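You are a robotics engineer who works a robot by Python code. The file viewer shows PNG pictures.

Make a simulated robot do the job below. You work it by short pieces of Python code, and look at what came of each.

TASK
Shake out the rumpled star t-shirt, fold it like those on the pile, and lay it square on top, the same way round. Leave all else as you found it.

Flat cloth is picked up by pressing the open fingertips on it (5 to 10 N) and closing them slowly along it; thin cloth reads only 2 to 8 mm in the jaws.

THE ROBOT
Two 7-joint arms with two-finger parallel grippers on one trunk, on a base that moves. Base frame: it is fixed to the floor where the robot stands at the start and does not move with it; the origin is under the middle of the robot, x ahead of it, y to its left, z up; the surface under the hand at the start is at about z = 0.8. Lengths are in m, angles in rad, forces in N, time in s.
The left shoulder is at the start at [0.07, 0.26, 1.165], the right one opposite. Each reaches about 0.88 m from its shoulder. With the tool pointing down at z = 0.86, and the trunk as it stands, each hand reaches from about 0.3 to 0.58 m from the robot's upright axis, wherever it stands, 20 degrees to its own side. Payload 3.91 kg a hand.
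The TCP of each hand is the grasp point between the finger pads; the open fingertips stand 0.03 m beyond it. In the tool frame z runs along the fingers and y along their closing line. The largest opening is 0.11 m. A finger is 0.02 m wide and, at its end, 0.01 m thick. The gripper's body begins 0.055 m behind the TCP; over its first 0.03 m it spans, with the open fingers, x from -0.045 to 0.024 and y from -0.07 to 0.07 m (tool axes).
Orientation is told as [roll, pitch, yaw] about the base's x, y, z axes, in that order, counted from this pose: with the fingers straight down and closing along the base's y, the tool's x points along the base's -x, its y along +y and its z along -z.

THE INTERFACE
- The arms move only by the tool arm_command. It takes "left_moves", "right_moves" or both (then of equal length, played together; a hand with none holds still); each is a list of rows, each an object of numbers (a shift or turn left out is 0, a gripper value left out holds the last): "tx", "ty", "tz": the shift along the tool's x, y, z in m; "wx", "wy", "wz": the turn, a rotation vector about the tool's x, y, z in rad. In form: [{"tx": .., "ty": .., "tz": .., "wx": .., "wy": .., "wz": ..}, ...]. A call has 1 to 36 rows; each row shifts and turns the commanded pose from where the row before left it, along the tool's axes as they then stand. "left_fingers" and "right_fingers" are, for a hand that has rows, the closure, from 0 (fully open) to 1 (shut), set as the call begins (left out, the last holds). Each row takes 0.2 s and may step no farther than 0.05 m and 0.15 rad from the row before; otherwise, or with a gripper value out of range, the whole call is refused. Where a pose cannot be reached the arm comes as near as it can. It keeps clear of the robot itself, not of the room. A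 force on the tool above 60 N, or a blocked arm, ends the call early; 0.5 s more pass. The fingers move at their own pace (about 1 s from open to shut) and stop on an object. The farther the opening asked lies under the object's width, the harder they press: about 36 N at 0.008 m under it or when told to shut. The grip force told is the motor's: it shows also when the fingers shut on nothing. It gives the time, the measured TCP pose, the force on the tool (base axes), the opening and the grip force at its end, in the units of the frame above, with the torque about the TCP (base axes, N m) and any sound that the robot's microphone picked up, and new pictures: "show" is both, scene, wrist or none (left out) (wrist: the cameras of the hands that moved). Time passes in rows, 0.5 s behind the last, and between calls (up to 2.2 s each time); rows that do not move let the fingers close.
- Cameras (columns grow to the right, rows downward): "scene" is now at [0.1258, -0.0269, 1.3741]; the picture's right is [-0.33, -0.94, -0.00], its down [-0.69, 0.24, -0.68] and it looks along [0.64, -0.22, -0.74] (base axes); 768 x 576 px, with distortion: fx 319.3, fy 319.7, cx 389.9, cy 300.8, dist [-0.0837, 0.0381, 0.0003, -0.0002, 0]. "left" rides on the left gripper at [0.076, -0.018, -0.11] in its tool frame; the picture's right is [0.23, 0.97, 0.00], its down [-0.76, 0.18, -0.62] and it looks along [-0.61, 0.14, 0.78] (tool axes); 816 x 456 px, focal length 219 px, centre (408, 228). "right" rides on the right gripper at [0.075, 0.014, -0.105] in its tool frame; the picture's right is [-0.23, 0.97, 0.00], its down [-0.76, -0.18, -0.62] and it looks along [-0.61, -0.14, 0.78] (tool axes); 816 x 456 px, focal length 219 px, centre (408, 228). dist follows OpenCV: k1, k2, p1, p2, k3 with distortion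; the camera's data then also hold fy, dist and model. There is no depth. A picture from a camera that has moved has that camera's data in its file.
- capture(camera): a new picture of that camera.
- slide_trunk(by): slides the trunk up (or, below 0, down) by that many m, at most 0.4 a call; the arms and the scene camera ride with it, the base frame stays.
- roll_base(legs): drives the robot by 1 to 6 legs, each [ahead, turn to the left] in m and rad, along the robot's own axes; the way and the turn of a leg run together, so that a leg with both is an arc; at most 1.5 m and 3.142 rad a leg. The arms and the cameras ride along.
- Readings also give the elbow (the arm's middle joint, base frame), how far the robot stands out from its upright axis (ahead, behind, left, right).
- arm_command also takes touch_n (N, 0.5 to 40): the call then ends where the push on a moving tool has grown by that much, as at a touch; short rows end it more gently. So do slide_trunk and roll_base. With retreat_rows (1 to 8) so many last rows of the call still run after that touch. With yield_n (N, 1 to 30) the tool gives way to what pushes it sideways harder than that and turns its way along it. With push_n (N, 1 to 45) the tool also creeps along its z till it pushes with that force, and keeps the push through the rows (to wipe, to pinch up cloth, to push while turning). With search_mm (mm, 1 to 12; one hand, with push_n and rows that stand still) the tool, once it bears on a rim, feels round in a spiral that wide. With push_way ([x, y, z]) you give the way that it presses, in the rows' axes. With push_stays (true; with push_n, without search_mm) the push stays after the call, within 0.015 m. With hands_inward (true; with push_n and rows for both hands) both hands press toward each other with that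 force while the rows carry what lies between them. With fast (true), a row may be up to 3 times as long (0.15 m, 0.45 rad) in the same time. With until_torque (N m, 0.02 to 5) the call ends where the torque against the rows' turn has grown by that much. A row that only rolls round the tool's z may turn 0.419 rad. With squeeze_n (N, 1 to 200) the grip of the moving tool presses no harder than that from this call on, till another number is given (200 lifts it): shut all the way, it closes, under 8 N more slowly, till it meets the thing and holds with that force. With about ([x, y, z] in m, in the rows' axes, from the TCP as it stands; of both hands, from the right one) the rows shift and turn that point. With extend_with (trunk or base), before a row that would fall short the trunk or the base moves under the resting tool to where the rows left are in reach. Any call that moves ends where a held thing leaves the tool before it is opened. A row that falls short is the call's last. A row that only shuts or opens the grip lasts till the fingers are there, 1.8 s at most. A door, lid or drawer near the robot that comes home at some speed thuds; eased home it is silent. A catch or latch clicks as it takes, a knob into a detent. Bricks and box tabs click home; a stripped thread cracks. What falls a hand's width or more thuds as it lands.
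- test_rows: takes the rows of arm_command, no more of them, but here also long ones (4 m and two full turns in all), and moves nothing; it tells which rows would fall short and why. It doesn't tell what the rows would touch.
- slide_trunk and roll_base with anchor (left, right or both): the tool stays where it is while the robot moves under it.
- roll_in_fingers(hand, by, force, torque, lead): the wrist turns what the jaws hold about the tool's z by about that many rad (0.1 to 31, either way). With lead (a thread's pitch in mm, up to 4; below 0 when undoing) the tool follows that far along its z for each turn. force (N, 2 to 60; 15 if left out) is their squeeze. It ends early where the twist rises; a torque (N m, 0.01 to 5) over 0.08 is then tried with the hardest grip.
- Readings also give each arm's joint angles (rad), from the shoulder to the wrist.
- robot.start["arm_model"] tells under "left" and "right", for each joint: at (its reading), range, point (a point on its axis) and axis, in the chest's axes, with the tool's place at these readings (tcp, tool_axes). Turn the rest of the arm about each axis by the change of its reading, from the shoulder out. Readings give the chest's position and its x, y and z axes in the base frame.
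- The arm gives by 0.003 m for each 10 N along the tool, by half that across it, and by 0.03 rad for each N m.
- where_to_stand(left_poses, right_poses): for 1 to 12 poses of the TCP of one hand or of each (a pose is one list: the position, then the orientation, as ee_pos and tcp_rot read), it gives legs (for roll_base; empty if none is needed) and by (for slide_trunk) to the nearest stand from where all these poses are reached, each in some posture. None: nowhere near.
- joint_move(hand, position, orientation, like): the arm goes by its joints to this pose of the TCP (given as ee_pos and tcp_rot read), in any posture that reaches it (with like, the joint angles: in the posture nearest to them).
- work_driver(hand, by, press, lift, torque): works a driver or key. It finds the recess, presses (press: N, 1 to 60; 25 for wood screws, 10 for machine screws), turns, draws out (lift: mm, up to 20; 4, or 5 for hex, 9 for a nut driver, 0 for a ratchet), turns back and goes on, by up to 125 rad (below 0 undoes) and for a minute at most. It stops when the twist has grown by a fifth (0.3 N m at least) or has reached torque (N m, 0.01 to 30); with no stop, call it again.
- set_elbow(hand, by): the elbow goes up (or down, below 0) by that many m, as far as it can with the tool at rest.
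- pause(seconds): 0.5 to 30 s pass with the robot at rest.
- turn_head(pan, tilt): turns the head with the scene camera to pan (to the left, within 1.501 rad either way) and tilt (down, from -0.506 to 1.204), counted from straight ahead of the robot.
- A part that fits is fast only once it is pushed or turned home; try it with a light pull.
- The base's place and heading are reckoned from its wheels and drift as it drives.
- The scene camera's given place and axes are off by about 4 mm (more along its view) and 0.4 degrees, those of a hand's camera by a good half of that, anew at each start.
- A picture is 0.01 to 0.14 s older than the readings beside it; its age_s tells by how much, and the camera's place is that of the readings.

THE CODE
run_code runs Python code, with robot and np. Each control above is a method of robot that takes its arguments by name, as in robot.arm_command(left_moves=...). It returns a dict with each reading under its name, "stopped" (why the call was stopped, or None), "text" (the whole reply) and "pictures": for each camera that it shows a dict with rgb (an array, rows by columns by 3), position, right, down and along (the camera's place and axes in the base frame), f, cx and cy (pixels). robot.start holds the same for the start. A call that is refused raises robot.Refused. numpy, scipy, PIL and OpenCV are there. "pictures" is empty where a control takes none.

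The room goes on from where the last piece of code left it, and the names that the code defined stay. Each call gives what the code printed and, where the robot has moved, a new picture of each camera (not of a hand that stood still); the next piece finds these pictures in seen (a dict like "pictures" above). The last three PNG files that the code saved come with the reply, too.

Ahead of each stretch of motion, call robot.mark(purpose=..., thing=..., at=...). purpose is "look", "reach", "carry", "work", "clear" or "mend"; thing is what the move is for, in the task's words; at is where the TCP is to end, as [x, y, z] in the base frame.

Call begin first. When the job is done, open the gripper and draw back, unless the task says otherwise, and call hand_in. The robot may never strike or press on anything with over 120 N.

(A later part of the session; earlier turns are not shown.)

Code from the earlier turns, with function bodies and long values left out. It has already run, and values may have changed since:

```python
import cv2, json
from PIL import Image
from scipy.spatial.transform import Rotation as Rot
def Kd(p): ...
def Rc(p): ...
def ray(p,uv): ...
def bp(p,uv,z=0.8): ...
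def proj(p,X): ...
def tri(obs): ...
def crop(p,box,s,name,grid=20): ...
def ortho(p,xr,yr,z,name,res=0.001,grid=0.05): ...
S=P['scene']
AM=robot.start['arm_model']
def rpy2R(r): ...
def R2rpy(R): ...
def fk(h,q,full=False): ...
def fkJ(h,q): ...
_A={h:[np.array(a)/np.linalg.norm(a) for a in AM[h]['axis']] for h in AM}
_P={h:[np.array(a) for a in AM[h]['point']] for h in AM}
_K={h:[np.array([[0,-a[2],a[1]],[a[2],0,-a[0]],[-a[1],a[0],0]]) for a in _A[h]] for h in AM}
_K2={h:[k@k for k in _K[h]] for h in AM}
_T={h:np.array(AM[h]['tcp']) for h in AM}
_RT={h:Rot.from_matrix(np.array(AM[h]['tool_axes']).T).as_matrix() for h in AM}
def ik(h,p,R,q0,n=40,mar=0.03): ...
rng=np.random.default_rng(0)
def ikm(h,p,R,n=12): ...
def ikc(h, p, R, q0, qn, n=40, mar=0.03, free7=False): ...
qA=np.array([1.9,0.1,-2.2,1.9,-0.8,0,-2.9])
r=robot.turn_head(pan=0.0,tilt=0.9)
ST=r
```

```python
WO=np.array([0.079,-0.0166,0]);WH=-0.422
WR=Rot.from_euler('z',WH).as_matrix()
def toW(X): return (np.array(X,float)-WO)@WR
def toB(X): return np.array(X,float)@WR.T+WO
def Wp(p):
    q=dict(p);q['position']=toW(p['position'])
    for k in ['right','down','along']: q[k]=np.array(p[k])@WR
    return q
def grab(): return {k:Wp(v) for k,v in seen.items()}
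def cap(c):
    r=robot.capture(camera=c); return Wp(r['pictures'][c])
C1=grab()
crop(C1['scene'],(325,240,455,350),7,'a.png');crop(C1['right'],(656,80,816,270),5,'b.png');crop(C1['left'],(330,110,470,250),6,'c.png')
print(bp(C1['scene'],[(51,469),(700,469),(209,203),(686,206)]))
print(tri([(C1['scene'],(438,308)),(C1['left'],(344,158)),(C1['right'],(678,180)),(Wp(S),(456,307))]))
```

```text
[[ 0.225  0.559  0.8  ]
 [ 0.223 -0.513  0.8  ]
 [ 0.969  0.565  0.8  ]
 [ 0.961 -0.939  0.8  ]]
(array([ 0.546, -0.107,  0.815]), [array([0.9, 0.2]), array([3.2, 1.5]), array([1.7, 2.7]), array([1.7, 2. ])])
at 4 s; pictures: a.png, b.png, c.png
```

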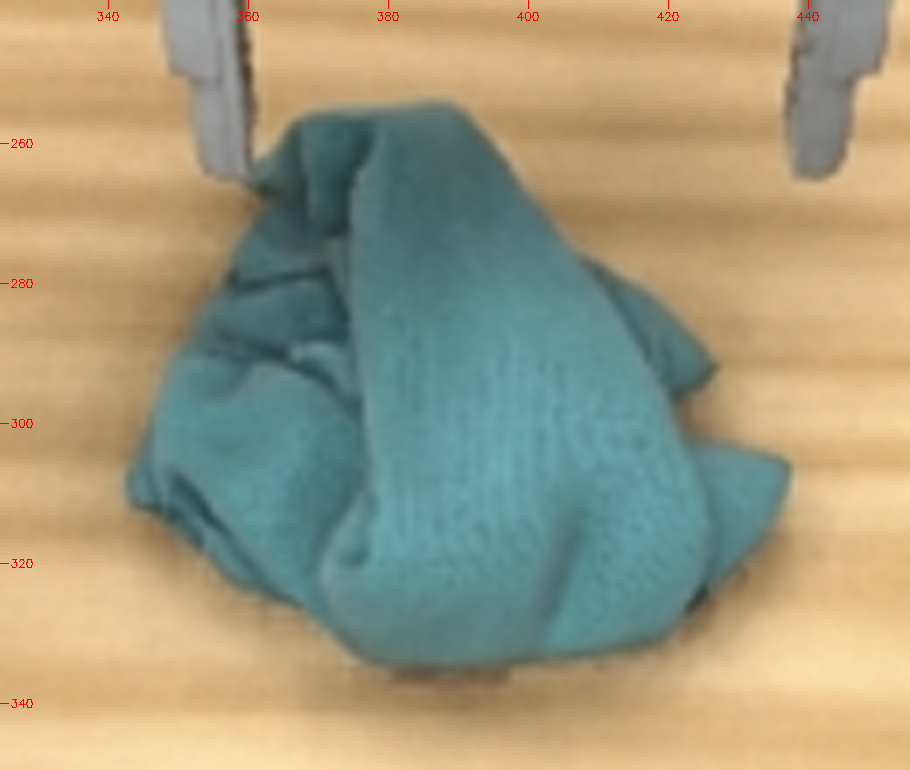

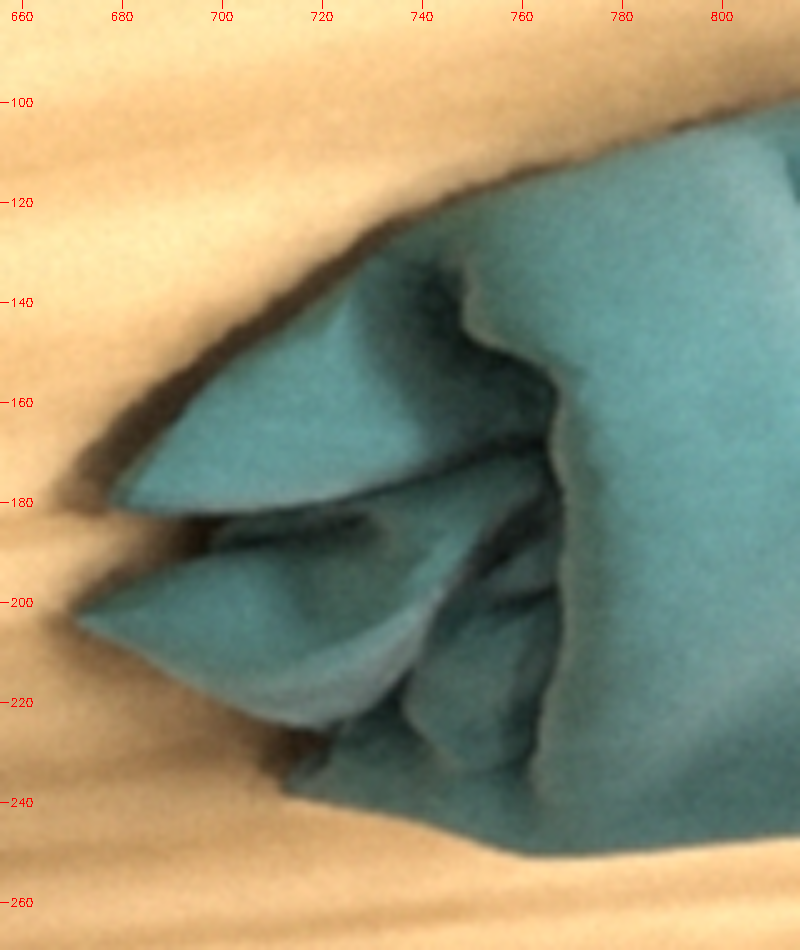

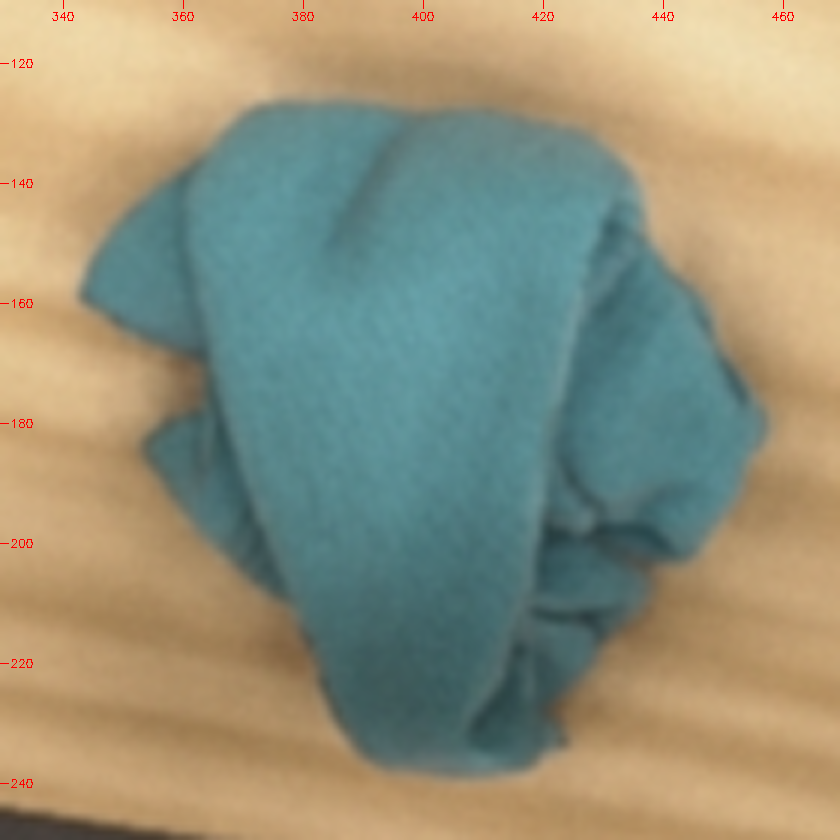

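```python
from scipy.spatial.transform import Slerp
from scipy.interpolate import PchipInterpolator
def nrm(a): a=np.array(a,float);return a/np.linalg.norm(a)
def ori(a,cam):
    z=nrm(a);x=np.array(cam,float);x=nrm(x-z*(x@z));return np.c_[x,np.cross(z,x),z]
def pose(h): return toW(ST[h+'_ee_pos']),WR.T@rpy2R(ST[h+'_tcp_rot'])
def joints(h): return np.array(ST[h+'_joint angles'])
def chest(): return toW(ST['chest position']),WR.T@Rot.from_matrix(np.array(ST['chest axes']).T).as_matrix()
def show(r=None):
    r=r or ST
    print('t',r['clock'],'stopped',r['stopped'])
    for h in ['left','right']:
        p,R=pose(h)
        print(h,p,'z',R[:,2],'cam',R[:,0],'F',np.array(r[h+'_contact_force'])@WR,'gap',r[h+'_finger_gap'],r[h+'_grasp_force'],'q',joints(h))
    print('chest',chest()[0])
def dense(h,wps,start=None,m=200):
    p0,Rs=start or pose(h)
    Ps=[p0];Rs=[Rs]
    for w in wps:
        Ps.append(np.array(w[0],float));Rs.append(w[1] if w[1] is not None else Rs[-1])
    return np.array(Ps),Rs
def plan(W,v=0.035,wv=0.13,n=None,start={},ease=True):
    # W: {hand:[(pos,R),...]} with the same number of waypoints
    D={h:dense(h,w,start.get(h)) for h,w in W.items()}
    k=len(next(iter(W.values())))
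    seg=np.zeros(k)
    for h,(Ps,Rs) in D.items():
        for i in range(k):
            seg[i]=max(seg[i],np.linalg.norm(Ps[i+1]-Ps[i])/v,Rot.from_matrix(Rs[i].T@Rs[i+1]).magnitude()/wv,1e-3)
    T=np.r_[0,np.cumsum(seg)]
    N=n or int(np.ceil(T[-1]+(1.2 if ease else 0)))
    while True:
        w=np.ones(N)
        if ease and N>=4: w[0]=w[-1]=.5;w[1]=w[-2]=.9
        s=np.r_[0,np.cumsum(w)]/w.sum()*T[-1];s[-1]=T[-1]
        out={}
        for h,(Ps,Rs) in D.items():
            pp=PchipInterpolator(T,Ps)(s);rr=Slerp(T,Rot.from_matrix(np.array(Rs)))(s).as_matrix()
            out[h]=(pp,rr)
        ok=all(np.linalg.norm(np.diff(pp,axis=0),axis=1).max()<max(0.0495,v*1.3 if v>0.05 else 0) and max(Rot.from_matrix(rr[i].T@rr[i+1]).magnitude() for i in range(N))<max(0.149,wv*1.2 if wv>0.15 else 0) for pp,rr in out.values())
        if ok: return out
        N+=1
def rows(pr):
    pp,rr=pr;o=[]
    for i in range(len(pp)-1):
        t=rr[i].T@(pp[i+1]-pp[i]);w=Rot.from_matrix(rr[i].T@rr[i+1]).as_rotvec()
        o.append(dict(zip(['tx','ty','tz','wx','wy','wz'],[round(float(a),6) for a in np.r_[t,w]])))
    return o
def test(pl):
    r=robot.test_rows(**{h+'_moves':rows(v) for h,v in pl.items()});print(len(next(iter(pl.values()))[0])-1,'rows:',r['text'])
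def sim(pl,q0={},ch=None,verbose=True):
    c,cR=ch or chest();res={}
    for h,(pp,rr) in pl.items():
        q=q0.get(h,joints(h));es=[];qs=[]
        for p,R in zip(pp,rr):
            q,e=ikc(h,cR.T@(p-c),cR.T@R,q,q,n=14);es.append(e);qs.append(q)
        res[h]=q
        if verbose: print(h,'max err',round(max(es),4),'at',int(np.argmax(es)),'end err',round(es[-1],4),'end q',q,'max dq',np.abs(np.diff(qs,axis=0)).max().round(2))
    return res
def run(pl,**kw):
    global ST
    ST=robot.arm_command(**{h+'_moves':rows(v) for h,v in pl.items()},**kw);show()
    ex=[l for l in ST['text'].split('\n') if not any(l.startswith(k) for k in ['clock','left_','right_','trunk','robot x','stands','chest','head'])]
    if ex: print(ex)
    return ST
def still(hs,n=1,**kw):
    global ST
    ST=robot.arm_command(**{h+'_moves':[{'tx':0.}]*n for h in hs},**kw);show()
    ex=[l for l in ST['text'].split('\n') if not any(l.startswith(k) for k in ['clock','left_','right_','trunk','robot x','stands','chest','head'])]
    if ex: print(ex)
    return ST
def mark(pur,thing,p): robot.mark(purpose=pur,thing=thing,at=[round(float(a),3) for a in toB(p)])
def jmove(h,p,R,like=None):
    global ST
    kw={} if like is None else {'like':[float(a) for a in like]}
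    ST=robot.joint_move(hand=h,position=[float(a) for a in toB(p)],orientation=[float(a) for a in R2rpy(WR@R)],**kw);show();return ST
show()
print('tip2',tri([(C1['scene'],(427,292)),(C1['left'],(353,184)),(C1['right'],(671,204))]))
print('tip1',tri([(C1['scene'],(437.5,306)),(C1['left'],(342.5,158)),(C1['right'],(677,180))]))
print('edge top',tri([(C1['scene'],(426,317)),(C1['left'],(360,147)),(C1['right'],(768,158))]))
print('tip3',bp(C1['right'],[(712,238)],0.805))
a=ortho(C1['left'],(0.45,0.75),(-0.16,0.14),0.815,None,res=0.0005);b=ortho(C1['scene'],(0.45,0.75),(-0.16,0.14),0.815,None,res=0.0005)
Image.fromarray(np.hstack([a,b])).save('a.png')
RL=ori([0.6,-0.6,-0.45],[0,0,1])
plL=plan({'left':[((0.46,0.14,1.08),ori([0.2,-0.1,-1],[0,-1,0])),((0.45,0.27,1.08),RL)]},wv=0.145)
sim(plL);test(plL)
qR=np.array([1.8,0.1,-2.0,1.7,-1.0,0,0])
for cam in [(0,-1,0),(0,1,0)]:
    for p in [(0.54,-0.095,0.93),(0.54,-0.095,0.83)]:
        print(cam,p,ikc('right',np.array(p)-chest()[0],ori([0,0,-1],cam),qR,qR,n=60))
```

```text
t 3.5 stopped None
left [ 0.457 -0.017  1.072] z [ 0.002  0.    -1.   ] cam [-1.    -0.001 -0.002] F [ 0.041 -0.091  0.   ] gap 0.11 0.0 q [ 2.466 -0.15  -2.257  1.752 -0.586  0.735 -2.745]
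right [ 0.408 -0.442  0.974] z [ 0.  0. -1.] cam [-1.    -0.001  0.   ] F [ 0.082 -0.182 -0.1  ] gap 0.11 0.1 q [-0.545  2.302  0.236  2.145 -0.883  0.291  2.543]
chest [0.    0.    1.165]
tip2 (array([ 0.594, -0.09 ,  0.808]), [array([2. , 1.4]), array([2.8, 0.2]), array([0.4, 2.8])])
tip1 (array([ 0.545, -0.109,  0.816]), [array([2.6, 2.2]), array([3.1, 1.2]), array([1.1, 3.1])])
edge top (array([ 0.503, -0.077,  0.851]), [array([ 2.3, -2.5]), array([ 3.8, -1.3]), array([-1.7, -1.5])])
tip3 [[0.683 0.011 0.805]]
left max err 0.0 at 14 end err 0.0 end q [ 1.693  1.425 -1.493  2.483 -0.639 -0.15  -1.296] max dq 0.13
21 rows: every row is in reach
(0, -1, 0) (0.54, -0.095, 0.93) (array([ 1.893,  0.168, -2.018,  1.615, -1.166,  0.301,  1.436]), 2.914335439641036e-16)
(0, -1, 0) (0.54, -0.095, 0.83) (array([ 1.654,  0.164, -1.99 ,  1.517, -1.17 ,  0.103,  1.357]), 1.6243534171511178e-16)
(0, 1, 0) (0.54, -0.095, 0.93) (array([ 1.902,  0.165, -2.033,  1.618, -1.151,  0.307, -1.7  ]), 3.2398021848425308e-16)
(0, 1, 0) (0.54, -0.095, 0.83) (array([ 1.665,  0.159, -2.011,  1.522, -1.15 ,  0.114, -1.776]), 1.716587549445839e-16)
at 4 s; pictures: scene, a.png
```

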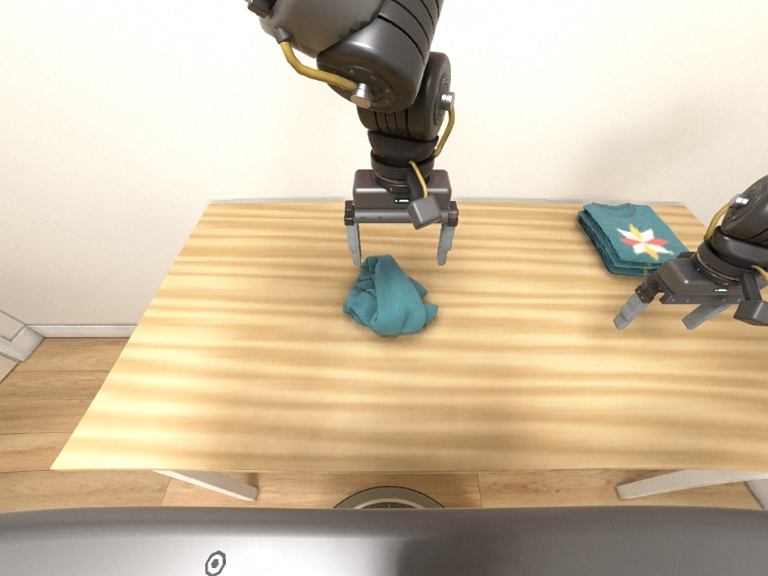

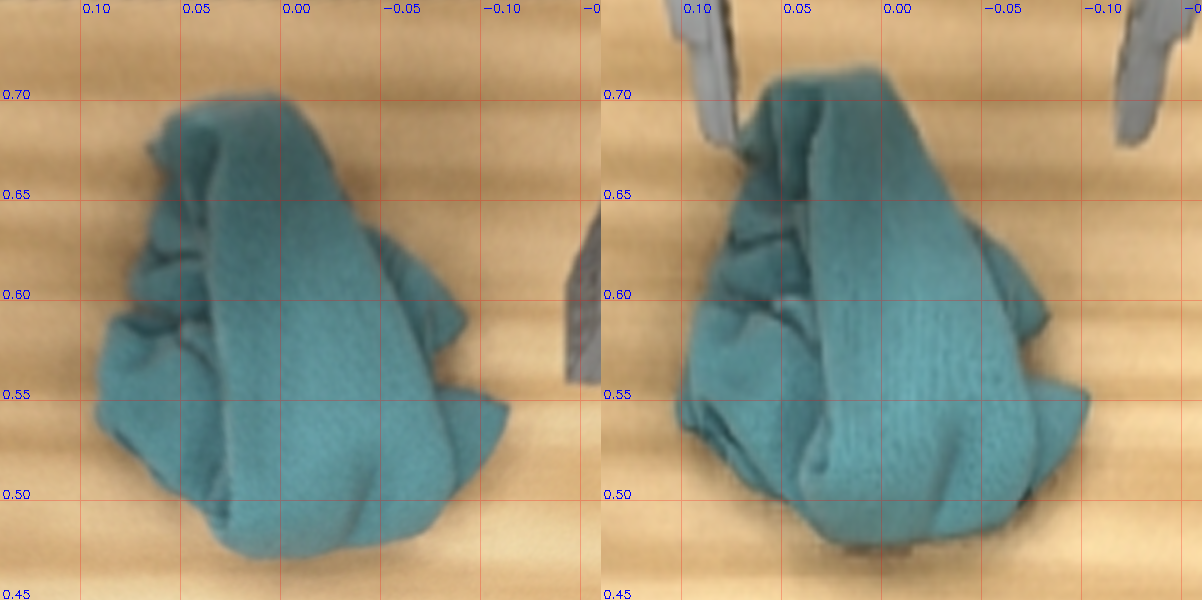

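```python
RL=ori([0.6,-0.75,-0.2],[0,0,1])
plL=plan({'left':[((0.48,0.13,1.09),ori([0.2,-0.1,-1],[0,-1,0])),((0.52,0.26,1.10),RL)]},wv=0.145)
sim(plL);test(plL)
mark('reach','second corner of the t-shirt',(0.52,0.26,1.10))
run(plL)
RG=ori([0,0,-1],[0,-1,0])
mark('reach','corner of the rumpled t-shirt',(0.535,-0.10,0.92))
jmove('right',(0.535,-0.10,0.92),RG,like=[1.89,0.168,-2.018,1.615,-1.166,0.301,1.436])
print(ST['text'])
```

```text
left max err 0.0 at 22 end err 0.0 end q [ 1.407  1.346 -1.414  2.226 -0.225  0.012 -1.605] max dq 0.16
22 rows: every row is in reach
t 8.5 stopped None
left [0.52 0.26 1.1 ] z [ 0.61  -0.766 -0.204] cam [ 0.124 -0.162  0.979] F [-3.822 -1.497  4.8  ] gap 0.11 0.0 q [ 1.962  1.323 -2.101  2.224 -0.03   0.021 -1.595]
right [ 0.408 -0.442  0.974] z [ 0.  0. -1.] cam [-1.    -0.001  0.   ] F [-0.05  -0.132 -0.2  ] gap 0.11 0.2 q [-0.545  2.302  0.236  2.145 -0.883  0.291  2.543]
chest [0.    0.    1.165]
["left joints allow a turn about the tool's z of: [1.396, -4.538]"]
t 13.7 stopped None
left [0.52  0.261 1.1  ] z [ 0.608 -0.767 -0.204] cam [ 0.124 -0.162  0.979] F [-3.822 -1.497  4.6  ] gap 0.11 0.1 q [ 1.963  1.321 -2.101  2.224 -0.031  0.021 -1.593]
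right [ 0.535 -0.1    0.92 ] z [-0.002  0.    -1.   ] cam [-0.002 -1.     0.   ] F [ 1.24 -0.32 -1.2 ] gap 0.11 0.1 q [ 1.878  0.182 -2.025  1.641 -1.155  0.276  1.449]
chest [0.    0.001 1.165]
clock: 13.7
left_ee_pos: [0.6604, 0.0081, 1.0999]
left_tcp_rot: [-0.016, 1.365, 1.803]
left_contact_force: [-4.1, 0.2, 4.6]
left_ft_torque: [0.57, 0.03, 0.54]
left_finger_gap: 0.11
left_grasp_force: 0.1
left_joint angles: [1.963, 1.321, -2.101, 2.224, -0.031, 0.021, -1.593]
left_elbow: [0.503, 0.473, 1.196]
right_ee_pos: [0.5265, -0.3266, 0.9196]
right_tcp_rot: [0.002, 0.0, 1.147]
right_contact_force: [1.0, -0.8, -1.2]
right_ft_torque: [0.11, 0.14, 0.0]
right_finger_gap: 0.11
right_grasp_force: 0.1
right_joint angles: [1.878, 0.182, -2.025, 1.641, -1.155, 0.276, 1.449]
right_elbow: [0.351, -0.469, 1.266]
trunk travel left (down, up): [-0.675, 0.265]
robot x, y, heading: [0.0778, -0.0168, -0.423]
stands out: [0.6, 0.28, 0.7, 0.37]
chest position: [0.0794, -0.0162, 1.1648]
chest axes: [[0.9122, -0.4097, -0.0003], [0.4097, 0.9122, -0.0002], [0.0004, 0.0001, 1.0]]
head pan, tilt: [0.0, 0.899]
at 14 s; pictures: scene, right, left
```

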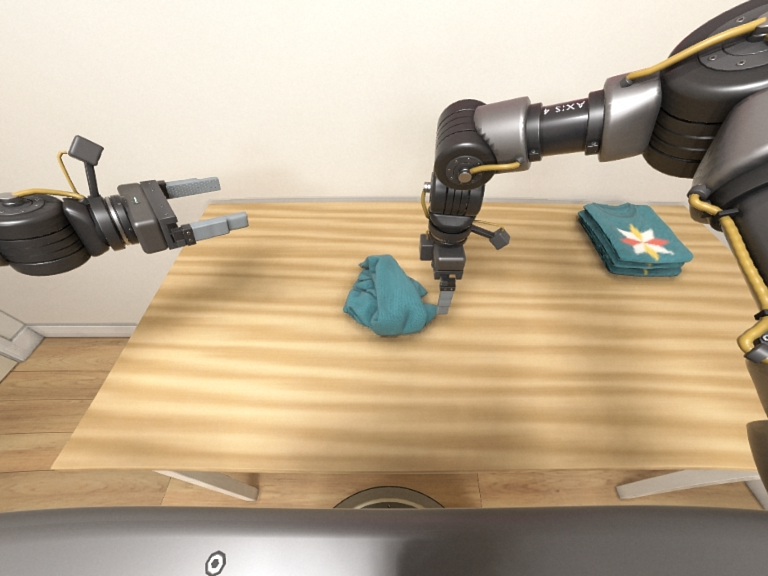

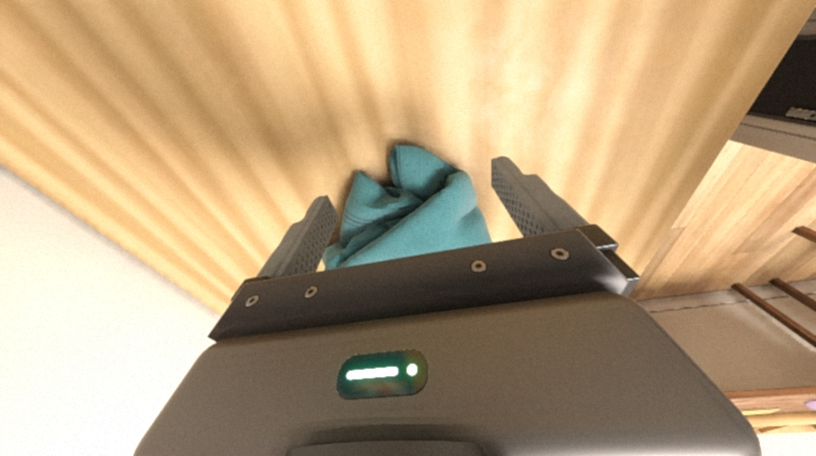

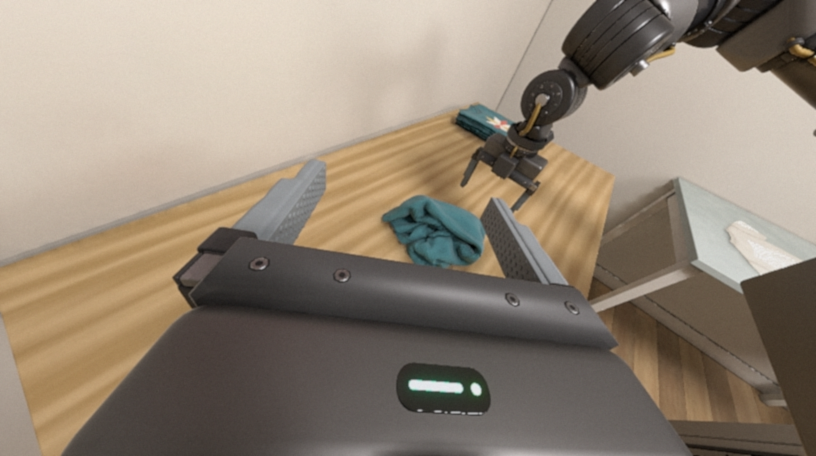

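```python
C2=grab()
crop(C2['right'],(310,130,510,280),5,'a.png');crop(C2['left'],(370,180,500,280),7,'b.png')
print(tri([(C2['right'],(396,146)),(C1['left'],(342.5,158)),(C1['right'],(677,180))]))
ortho(C2['right'],(0.45,0.70),(-0.16,0.09),0.812,'c.png',res=0.0004,grid=0.02)
```

```text
(array([ 0.544, -0.113,  0.816]), [array([ 1.9, -2.3]), array([ 1.4, -0.2]), array([-0.6,  2.4])])
at 14 s; pictures: a.png, b.png, c.png
```

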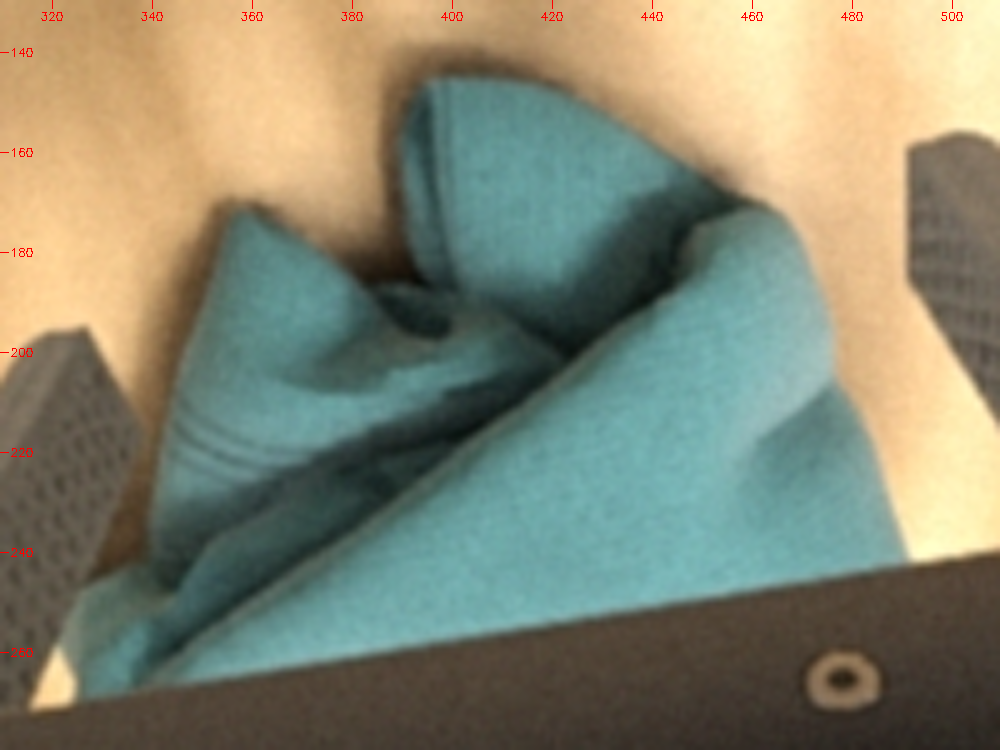

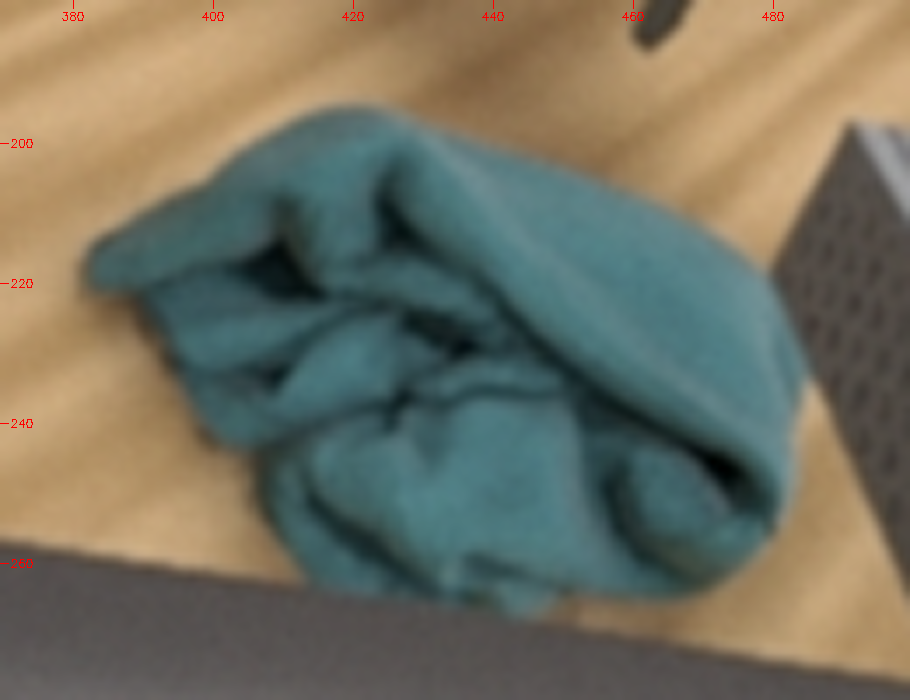

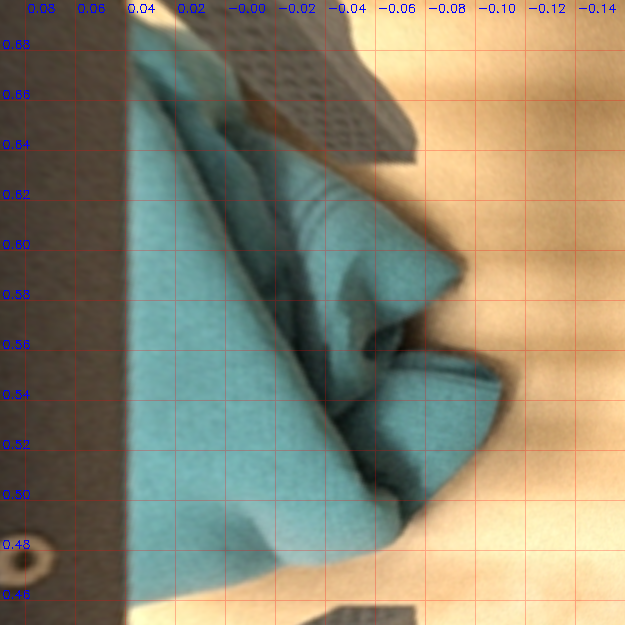

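```python
mark('reach','corner of the rumpled t-shirt',(0.535,-0.095,0.83))
run(plan({'right':[((0.535,-0.095,0.843),RG)]},v=0.02),right_fingers=0.48)
run(plan({'right':[((0.535,-0.095,0.822),RG)]},v=0.004,ease=False),touch_n=3)
```

```text
t 15.3 stopped None
left [0.52  0.261 1.1  ] z [ 0.61  -0.766 -0.204] cam [ 0.124 -0.162  0.979] F [-3.832 -1.72   4.7  ] gap 0.11 0.1 q [ 1.963  1.321 -2.101  2.224 -0.031  0.021 -1.593]
right [ 0.536 -0.096  0.843] z [-0.003 -0.002 -1.   ] cam [ 0.    -1.     0.002] F [ 1.422 -0.238 -1.   ] gap 0.0576 0.0 q [ 1.728  0.152 -2.07   1.569 -1.098  0.159  1.415]
chest [0.    0.    1.165]
["right joints allow a turn about the tool's z of: [1.571, -4.538]"]
t 17.0 stopped stopped in row 6 (right hand): the force on the tool changed by as much as was asked; the commanded pose now lies on the row's line, as far along as the tool got
left [0.52  0.261 1.1  ] z [ 0.61  -0.766 -0.204] cam [ 0.124 -0.162  0.979] F [-3.822 -1.497  4.8  ] gap 0.11 0.1 q [ 1.96   1.321 -2.103  2.224 -0.03   0.021 -1.597]
right [ 0.535 -0.095  0.83 ] z [ 0.003 -0.    -1.   ] cam [-0.001 -1.     0.   ] F [ 0.264 -0.101  0.2  ] gap 0.0576 0.1 q [ 1.71   0.145 -2.093  1.564 -1.068  0.136  1.421]
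chest [-0.     0.     1.166]
["right joints allow a turn about the tool's z of: [1.745, -4.538]", "stopped in row 6 (right hand): the force on the tool changed by as much as was asked; the commanded pose now lies on the row's line, as far along as the tool got"]
at 17 s; pictures: scene, right
```

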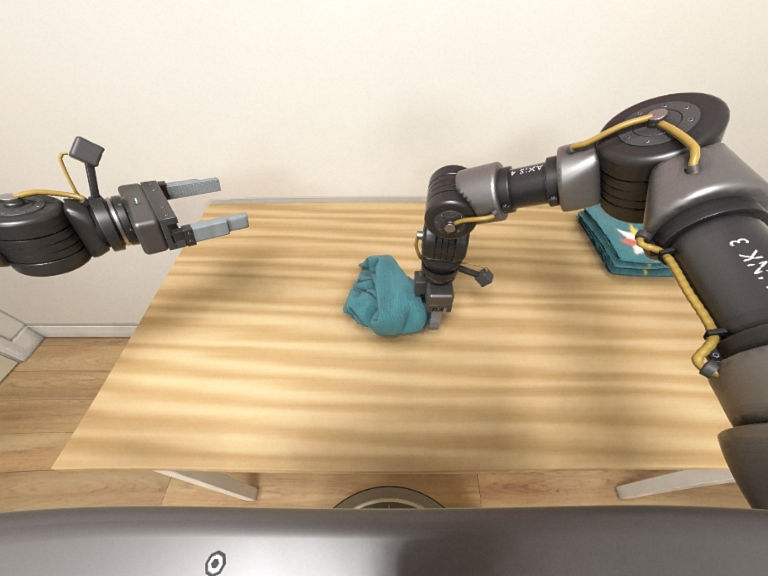

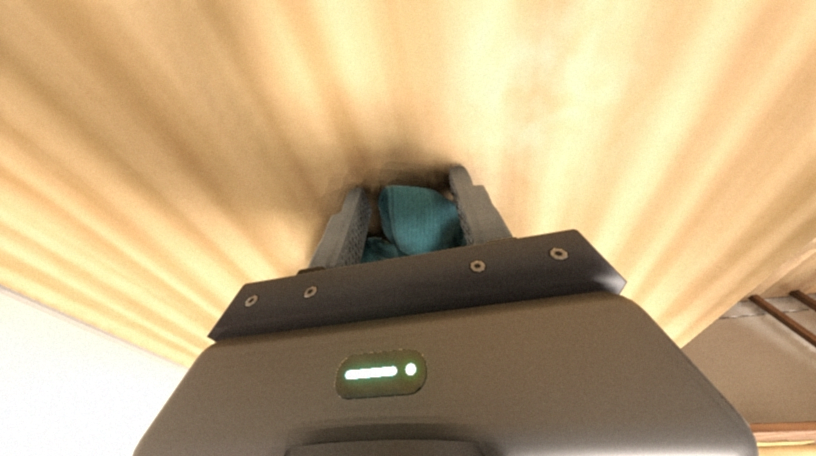

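```python
still(['right'],4,right_fingers=1.0,push_n=4)
RH=ori([0.55,0.8,-0.15],[0,0,1])
pl=plan({'right':[((0.535,-0.08,0.93),RG),((0.53,-0.04,1.15),ori([0.5,0.3,-0.8],[0.6,-0.6,0.2])),((0.52,0.0,1.42),RH)]},v=0.035)
sim(pl);test(pl)
```

```text
t 19.6 stopped None
left [0.52  0.261 1.1  ] z [ 0.608 -0.767 -0.204] cam [ 0.124 -0.162  0.979] F [-3.863 -1.406  4.7  ] gap 0.11 0.0 q [ 1.96   1.321 -2.103  2.224 -0.028  0.021 -1.597]
right [ 0.535 -0.095  0.83 ] z [ 0.002 -0.    -1.   ] cam [-0.001 -1.     0.   ] F [-0.242 -0.438  2.8  ] gap 0.0044 36.3 q [ 1.707  0.143 -2.093  1.559 -1.07   0.14   1.415]
chest [-0.     0.     1.166]
["right joints allow a turn about the tool's z of: [1.745, -4.538]"]
right max err 0.0 at 11 end err 0.0 end q [ 2.156  0.538 -1.259  1.857 -0.768 -0.118 -0.885] max dq 0.16
26 rows: every row is in reach
at 20 s; pictures: scene, right
```

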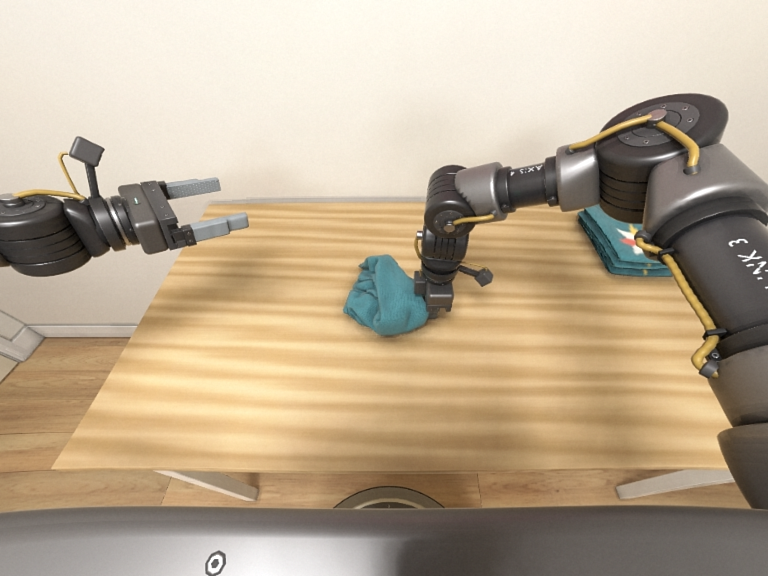

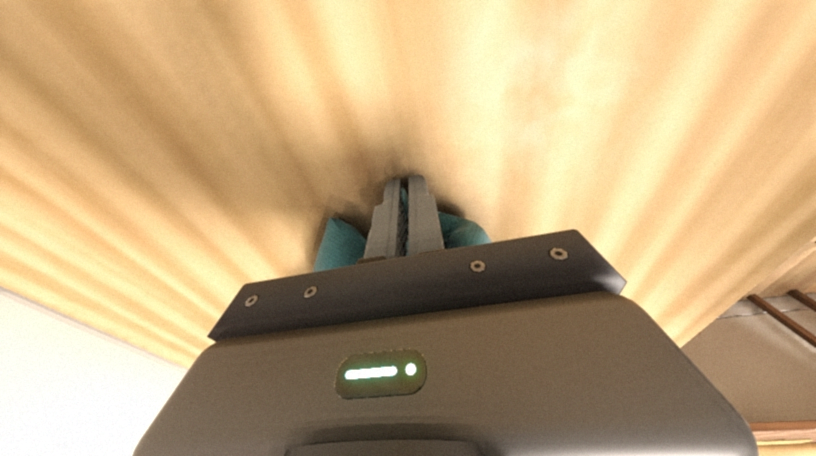

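```python
mark('work','shake out the t-shirt',(0.52,0,1.42))
run(pl)
ST=robot.turn_head(pan=0.0,tilt=0.5);show()
```

```text
t 25.2 stopped None
left [0.52  0.261 1.1  ] z [ 0.61  -0.766 -0.204] cam [ 0.124 -0.162  0.979] F [-3.863 -1.406  4.6  ] gap 0.11 0.1 q [ 1.962  1.321 -2.103  2.224 -0.03   0.021 -1.597]
right [ 0.519 -0.002  1.419] z [ 0.562  0.814 -0.147] cam [0.086 0.12  0.989] F [-0.59  -2.348  0.4  ] gap 0.0038 35.8 q [ 2.384  0.569 -1.634  1.887 -0.476 -0.075 -0.777]
chest [0.    0.    1.166]
["right joints allow a turn about the tool's z of: [4.014, -2.443]"]
t 26.5 stopped None
left [0.52 0.26 1.1 ] z [ 0.61  -0.766 -0.204] cam [ 0.124 -0.162  0.979] F [-3.954 -1.447  4.5  ] gap 0.11 0.1 q [ 1.962  1.321 -2.103  2.224 -0.03   0.021 -1.597]
right [ 0.519 -0.001  1.419] z [ 0.563  0.813 -0.148] cam [0.088 0.119 0.989] F [-0.449 -2.175  0.1  ] gap 0.0038 36.4 q [ 2.384  0.569 -1.634  1.887 -0.476 -0.075 -0.775]
chest [0.    0.    1.166]
at 27 s; pictures: scene, right
```

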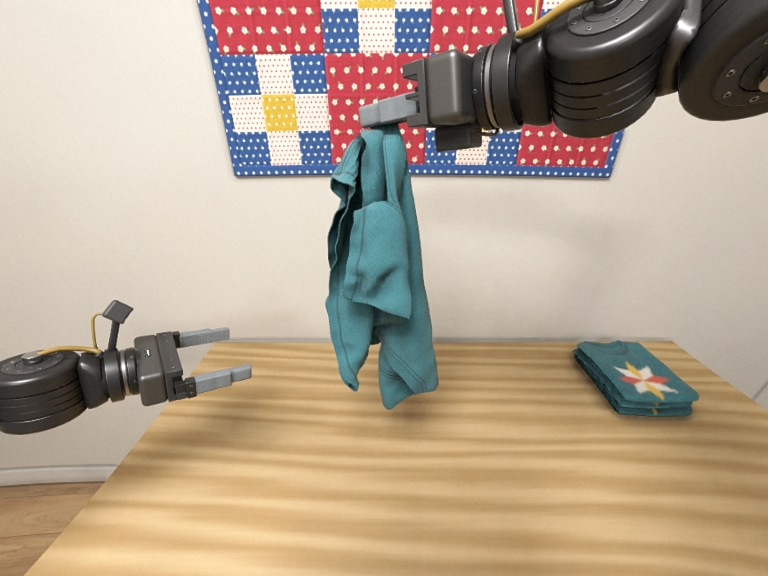

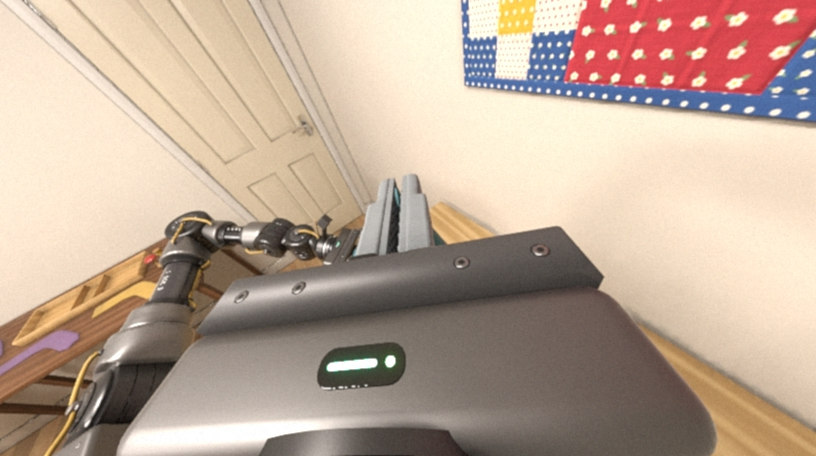

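```python
C3=grab();C3['left']=cap('left')
crop(C3['scene'],(300,100,470,280),6,'a.png');crop(C3['scene'],(300,250,470,420),6,'b.png');crop(C3['left'],(280,0,600,260),4,'c.png')
```

```text
at 28 s; pictures: a.png, b.png, c.png
```

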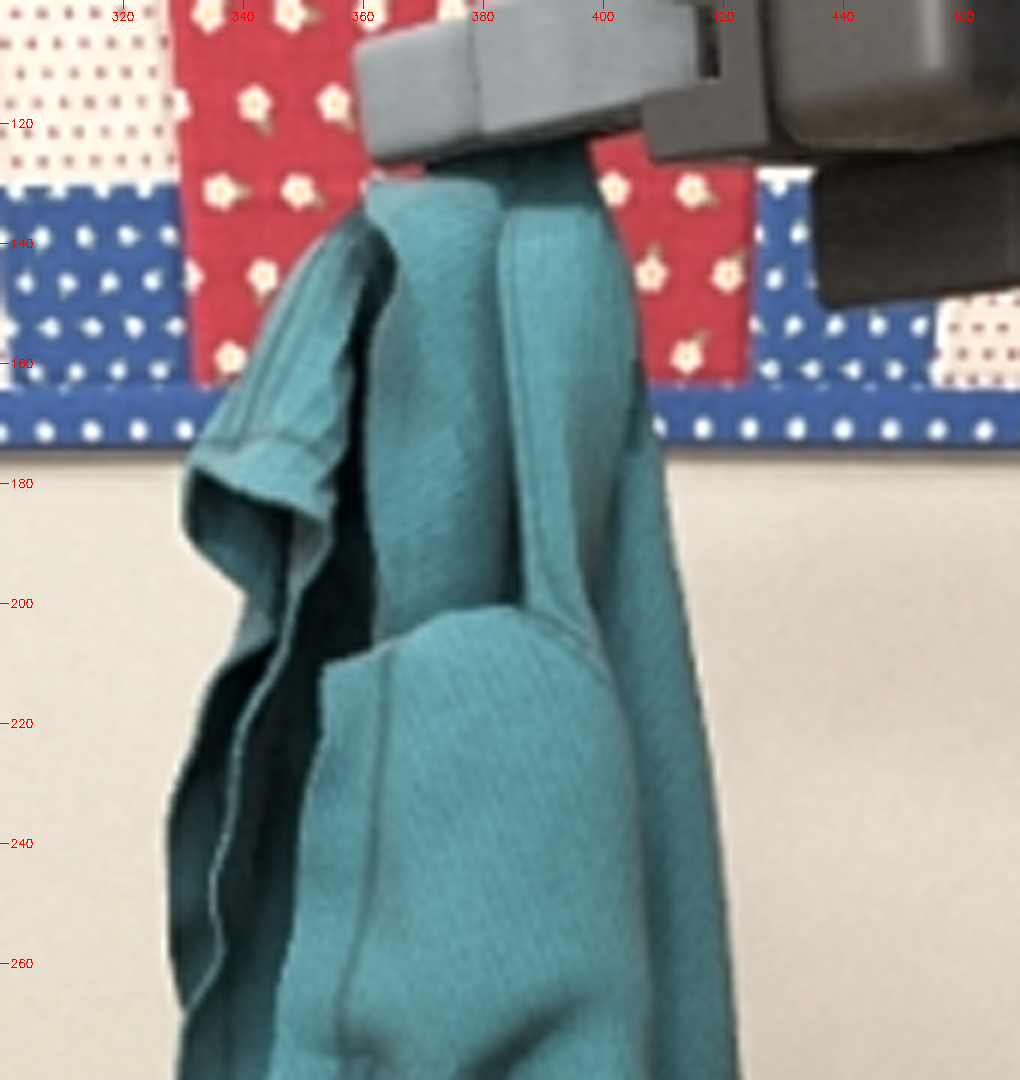

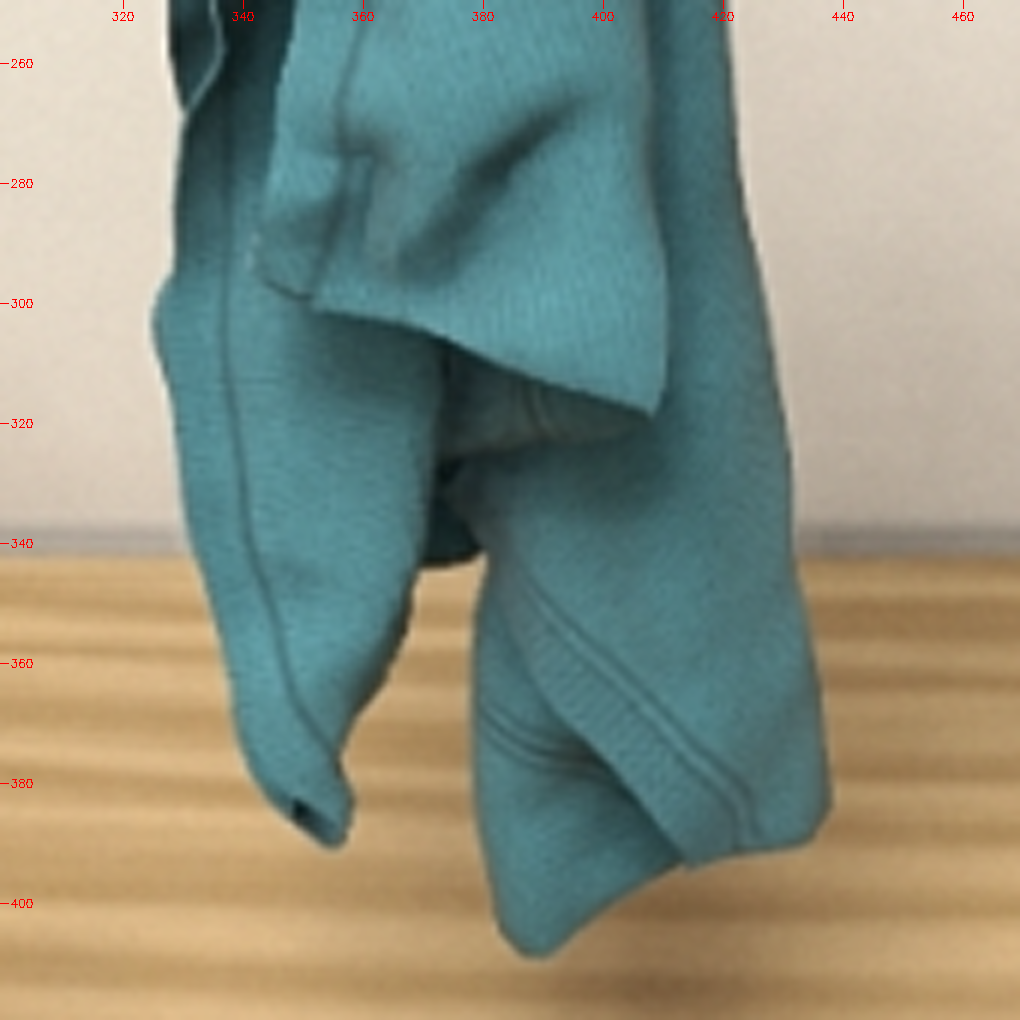

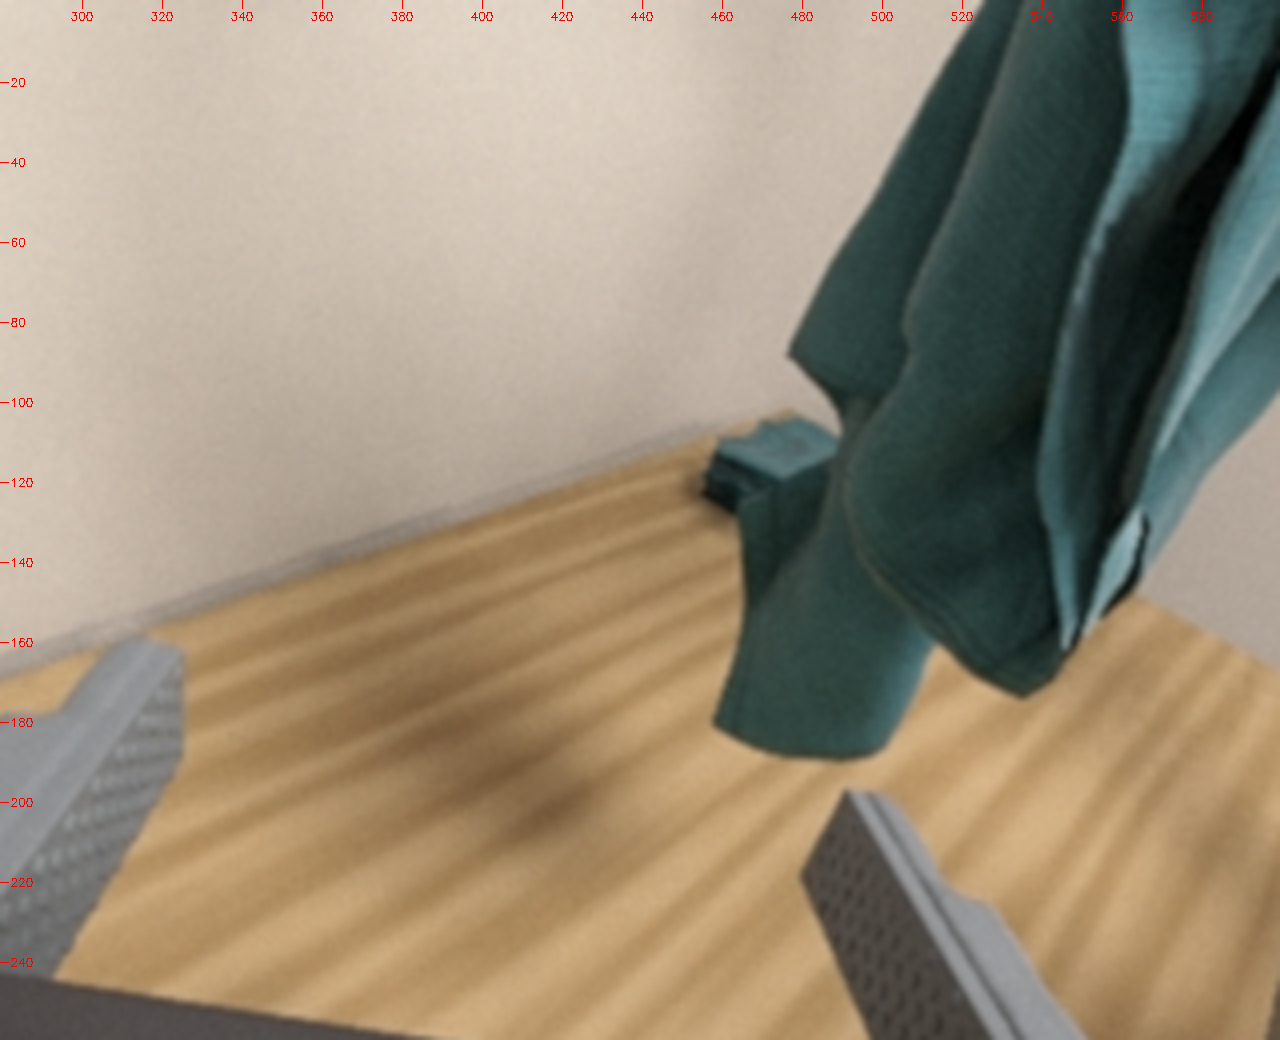

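```python
def bpx(p,uv,x,ax=0):
    r=ray(p,uv);o=np.array(p['position']);return o+r*((x-o[ax])/r[:,ax])[:,None]
s=C3['scene']
for x in [0.47,0.5,0.53]: print(x,bpx(s,[(331,178),(355,184),(362,130),(385,126),(355,390),(408,318)],x))
print(tri([(s,(355,390)),(C3['left'],(546,162))]))
print(tri([(s,(355,390)),(C3['left'],(535,174))]))
print(tri([(s,(346,384)),(C3['left'],(546,162))]))
print(tri([(s,(390,408)),(C3['left'],(495,189))]))
RL2=ori([0.35,-0.93,0.0],[0,0,1])
pl=plan({'left':[((0.46,0.19,1.32),RL2)]});sim(pl);test(pl)
```

```text
0.47 [[ 0.47   0.058  1.361]
 [ 0.47   0.035  1.355]
 [ 0.47   0.026  1.403]
 [ 0.47   0.005  1.406]
 [ 0.47   0.049  1.082]
 [ 0.47  -0.022  1.2  ]]
0.5 [[ 0.5    0.063  1.357]
 [ 0.5    0.038  1.35 ]
 [ 0.5    0.028  1.403]
 [ 0.5    0.005  1.407]
 [ 0.5    0.053  1.053]
 [ 0.5   -0.024  1.181]]
0.53 [[ 0.53   0.068  1.353]
 [ 0.53   0.041  1.346]
 [ 0.53   0.031  1.403]
 [ 0.53   0.005  1.407]
 [ 0.53   0.058  1.023]
 [ 0.53  -0.026  1.163]]
(array([0.481, 0.049, 1.078]), [array([ 1. , -3.6]), array([0.4, 4.4])])
(array([0.486, 0.051, 1.066]), [array([-0.1,  0.4]), array([-0.1, -0.5])])
(array([0.483, 0.062, 1.085]), [array([ 0.5, -1.9]), array([0.2, 2.5])])
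(array([0.522, 0.   , 0.989]), [array([-0.2,  0.6]), array([-0.1, -0.6])])
left max err 0.0 at 0 end err 0.0 end q [ 1.798  1.205 -1.228  2.195 -0.311  0.268 -1.175] max dq 0.13
9 rows: every row is in reach
at 28 s; pictures: scene
```

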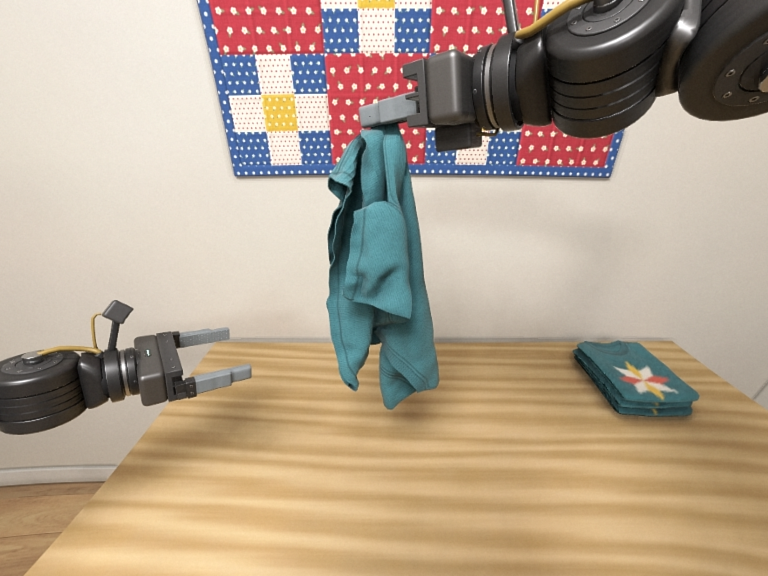

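```python
show()
mark('reach','hem corner of the t-shirt',(0.46,0.18,1.34))
pl=plan({'left':[((0.46,0.18,1.34),RL2)]});test(pl)
run(pl)
C4={'left':cap('left'),'scene':cap('scene')}
crop(C4['left'],(300,60,560,280),4,'a.png');crop(C4['scene'],(280,100,450,280),6,'b.png')
```

```text
t 26.5 stopped None
left [0.52 0.26 1.1 ] z [ 0.61  -0.766 -0.204] cam [ 0.124 -0.162  0.979] F [-3.954 -1.447  4.5  ] gap 0.11 0.1 q [ 1.962  1.321 -2.103  2.224 -0.03   0.021 -1.597]
right [ 0.519 -0.001  1.419] z [ 0.563  0.813 -0.148] cam [0.088 0.119 0.989] F [-0.449 -2.175  0.1  ] gap 0.0038 36.4 q [ 2.384  0.569 -1.634  1.887 -0.476 -0.075 -0.775]
chest [0.    0.    1.166]
9 rows: every row is in reach
t 30.2 stopped None
left [0.46  0.18  1.341] z [ 0.348 -0.938 -0.004] cam [-0.001 -0.005  1.   ] F [-3.992 -2.34   3.3  ] gap 0.11 0.0 q [ 2.299  1.173 -1.833  2.171 -0.075  0.271 -1.105]
right [ 0.519 -0.001  1.419] z [ 0.562  0.814 -0.148] cam [0.088 0.12  0.989] F [-0.235 -2.407  0.5  ] gap 0.0038 35.9 q [ 2.384  0.569 -1.634  1.888 -0.476 -0.077 -0.775]
chest [0.    0.    1.166]
["left joints allow a turn about the tool's z of: [1.92, -4.014]"]
at 30 s; pictures: scene, left, a.png, b.png
```

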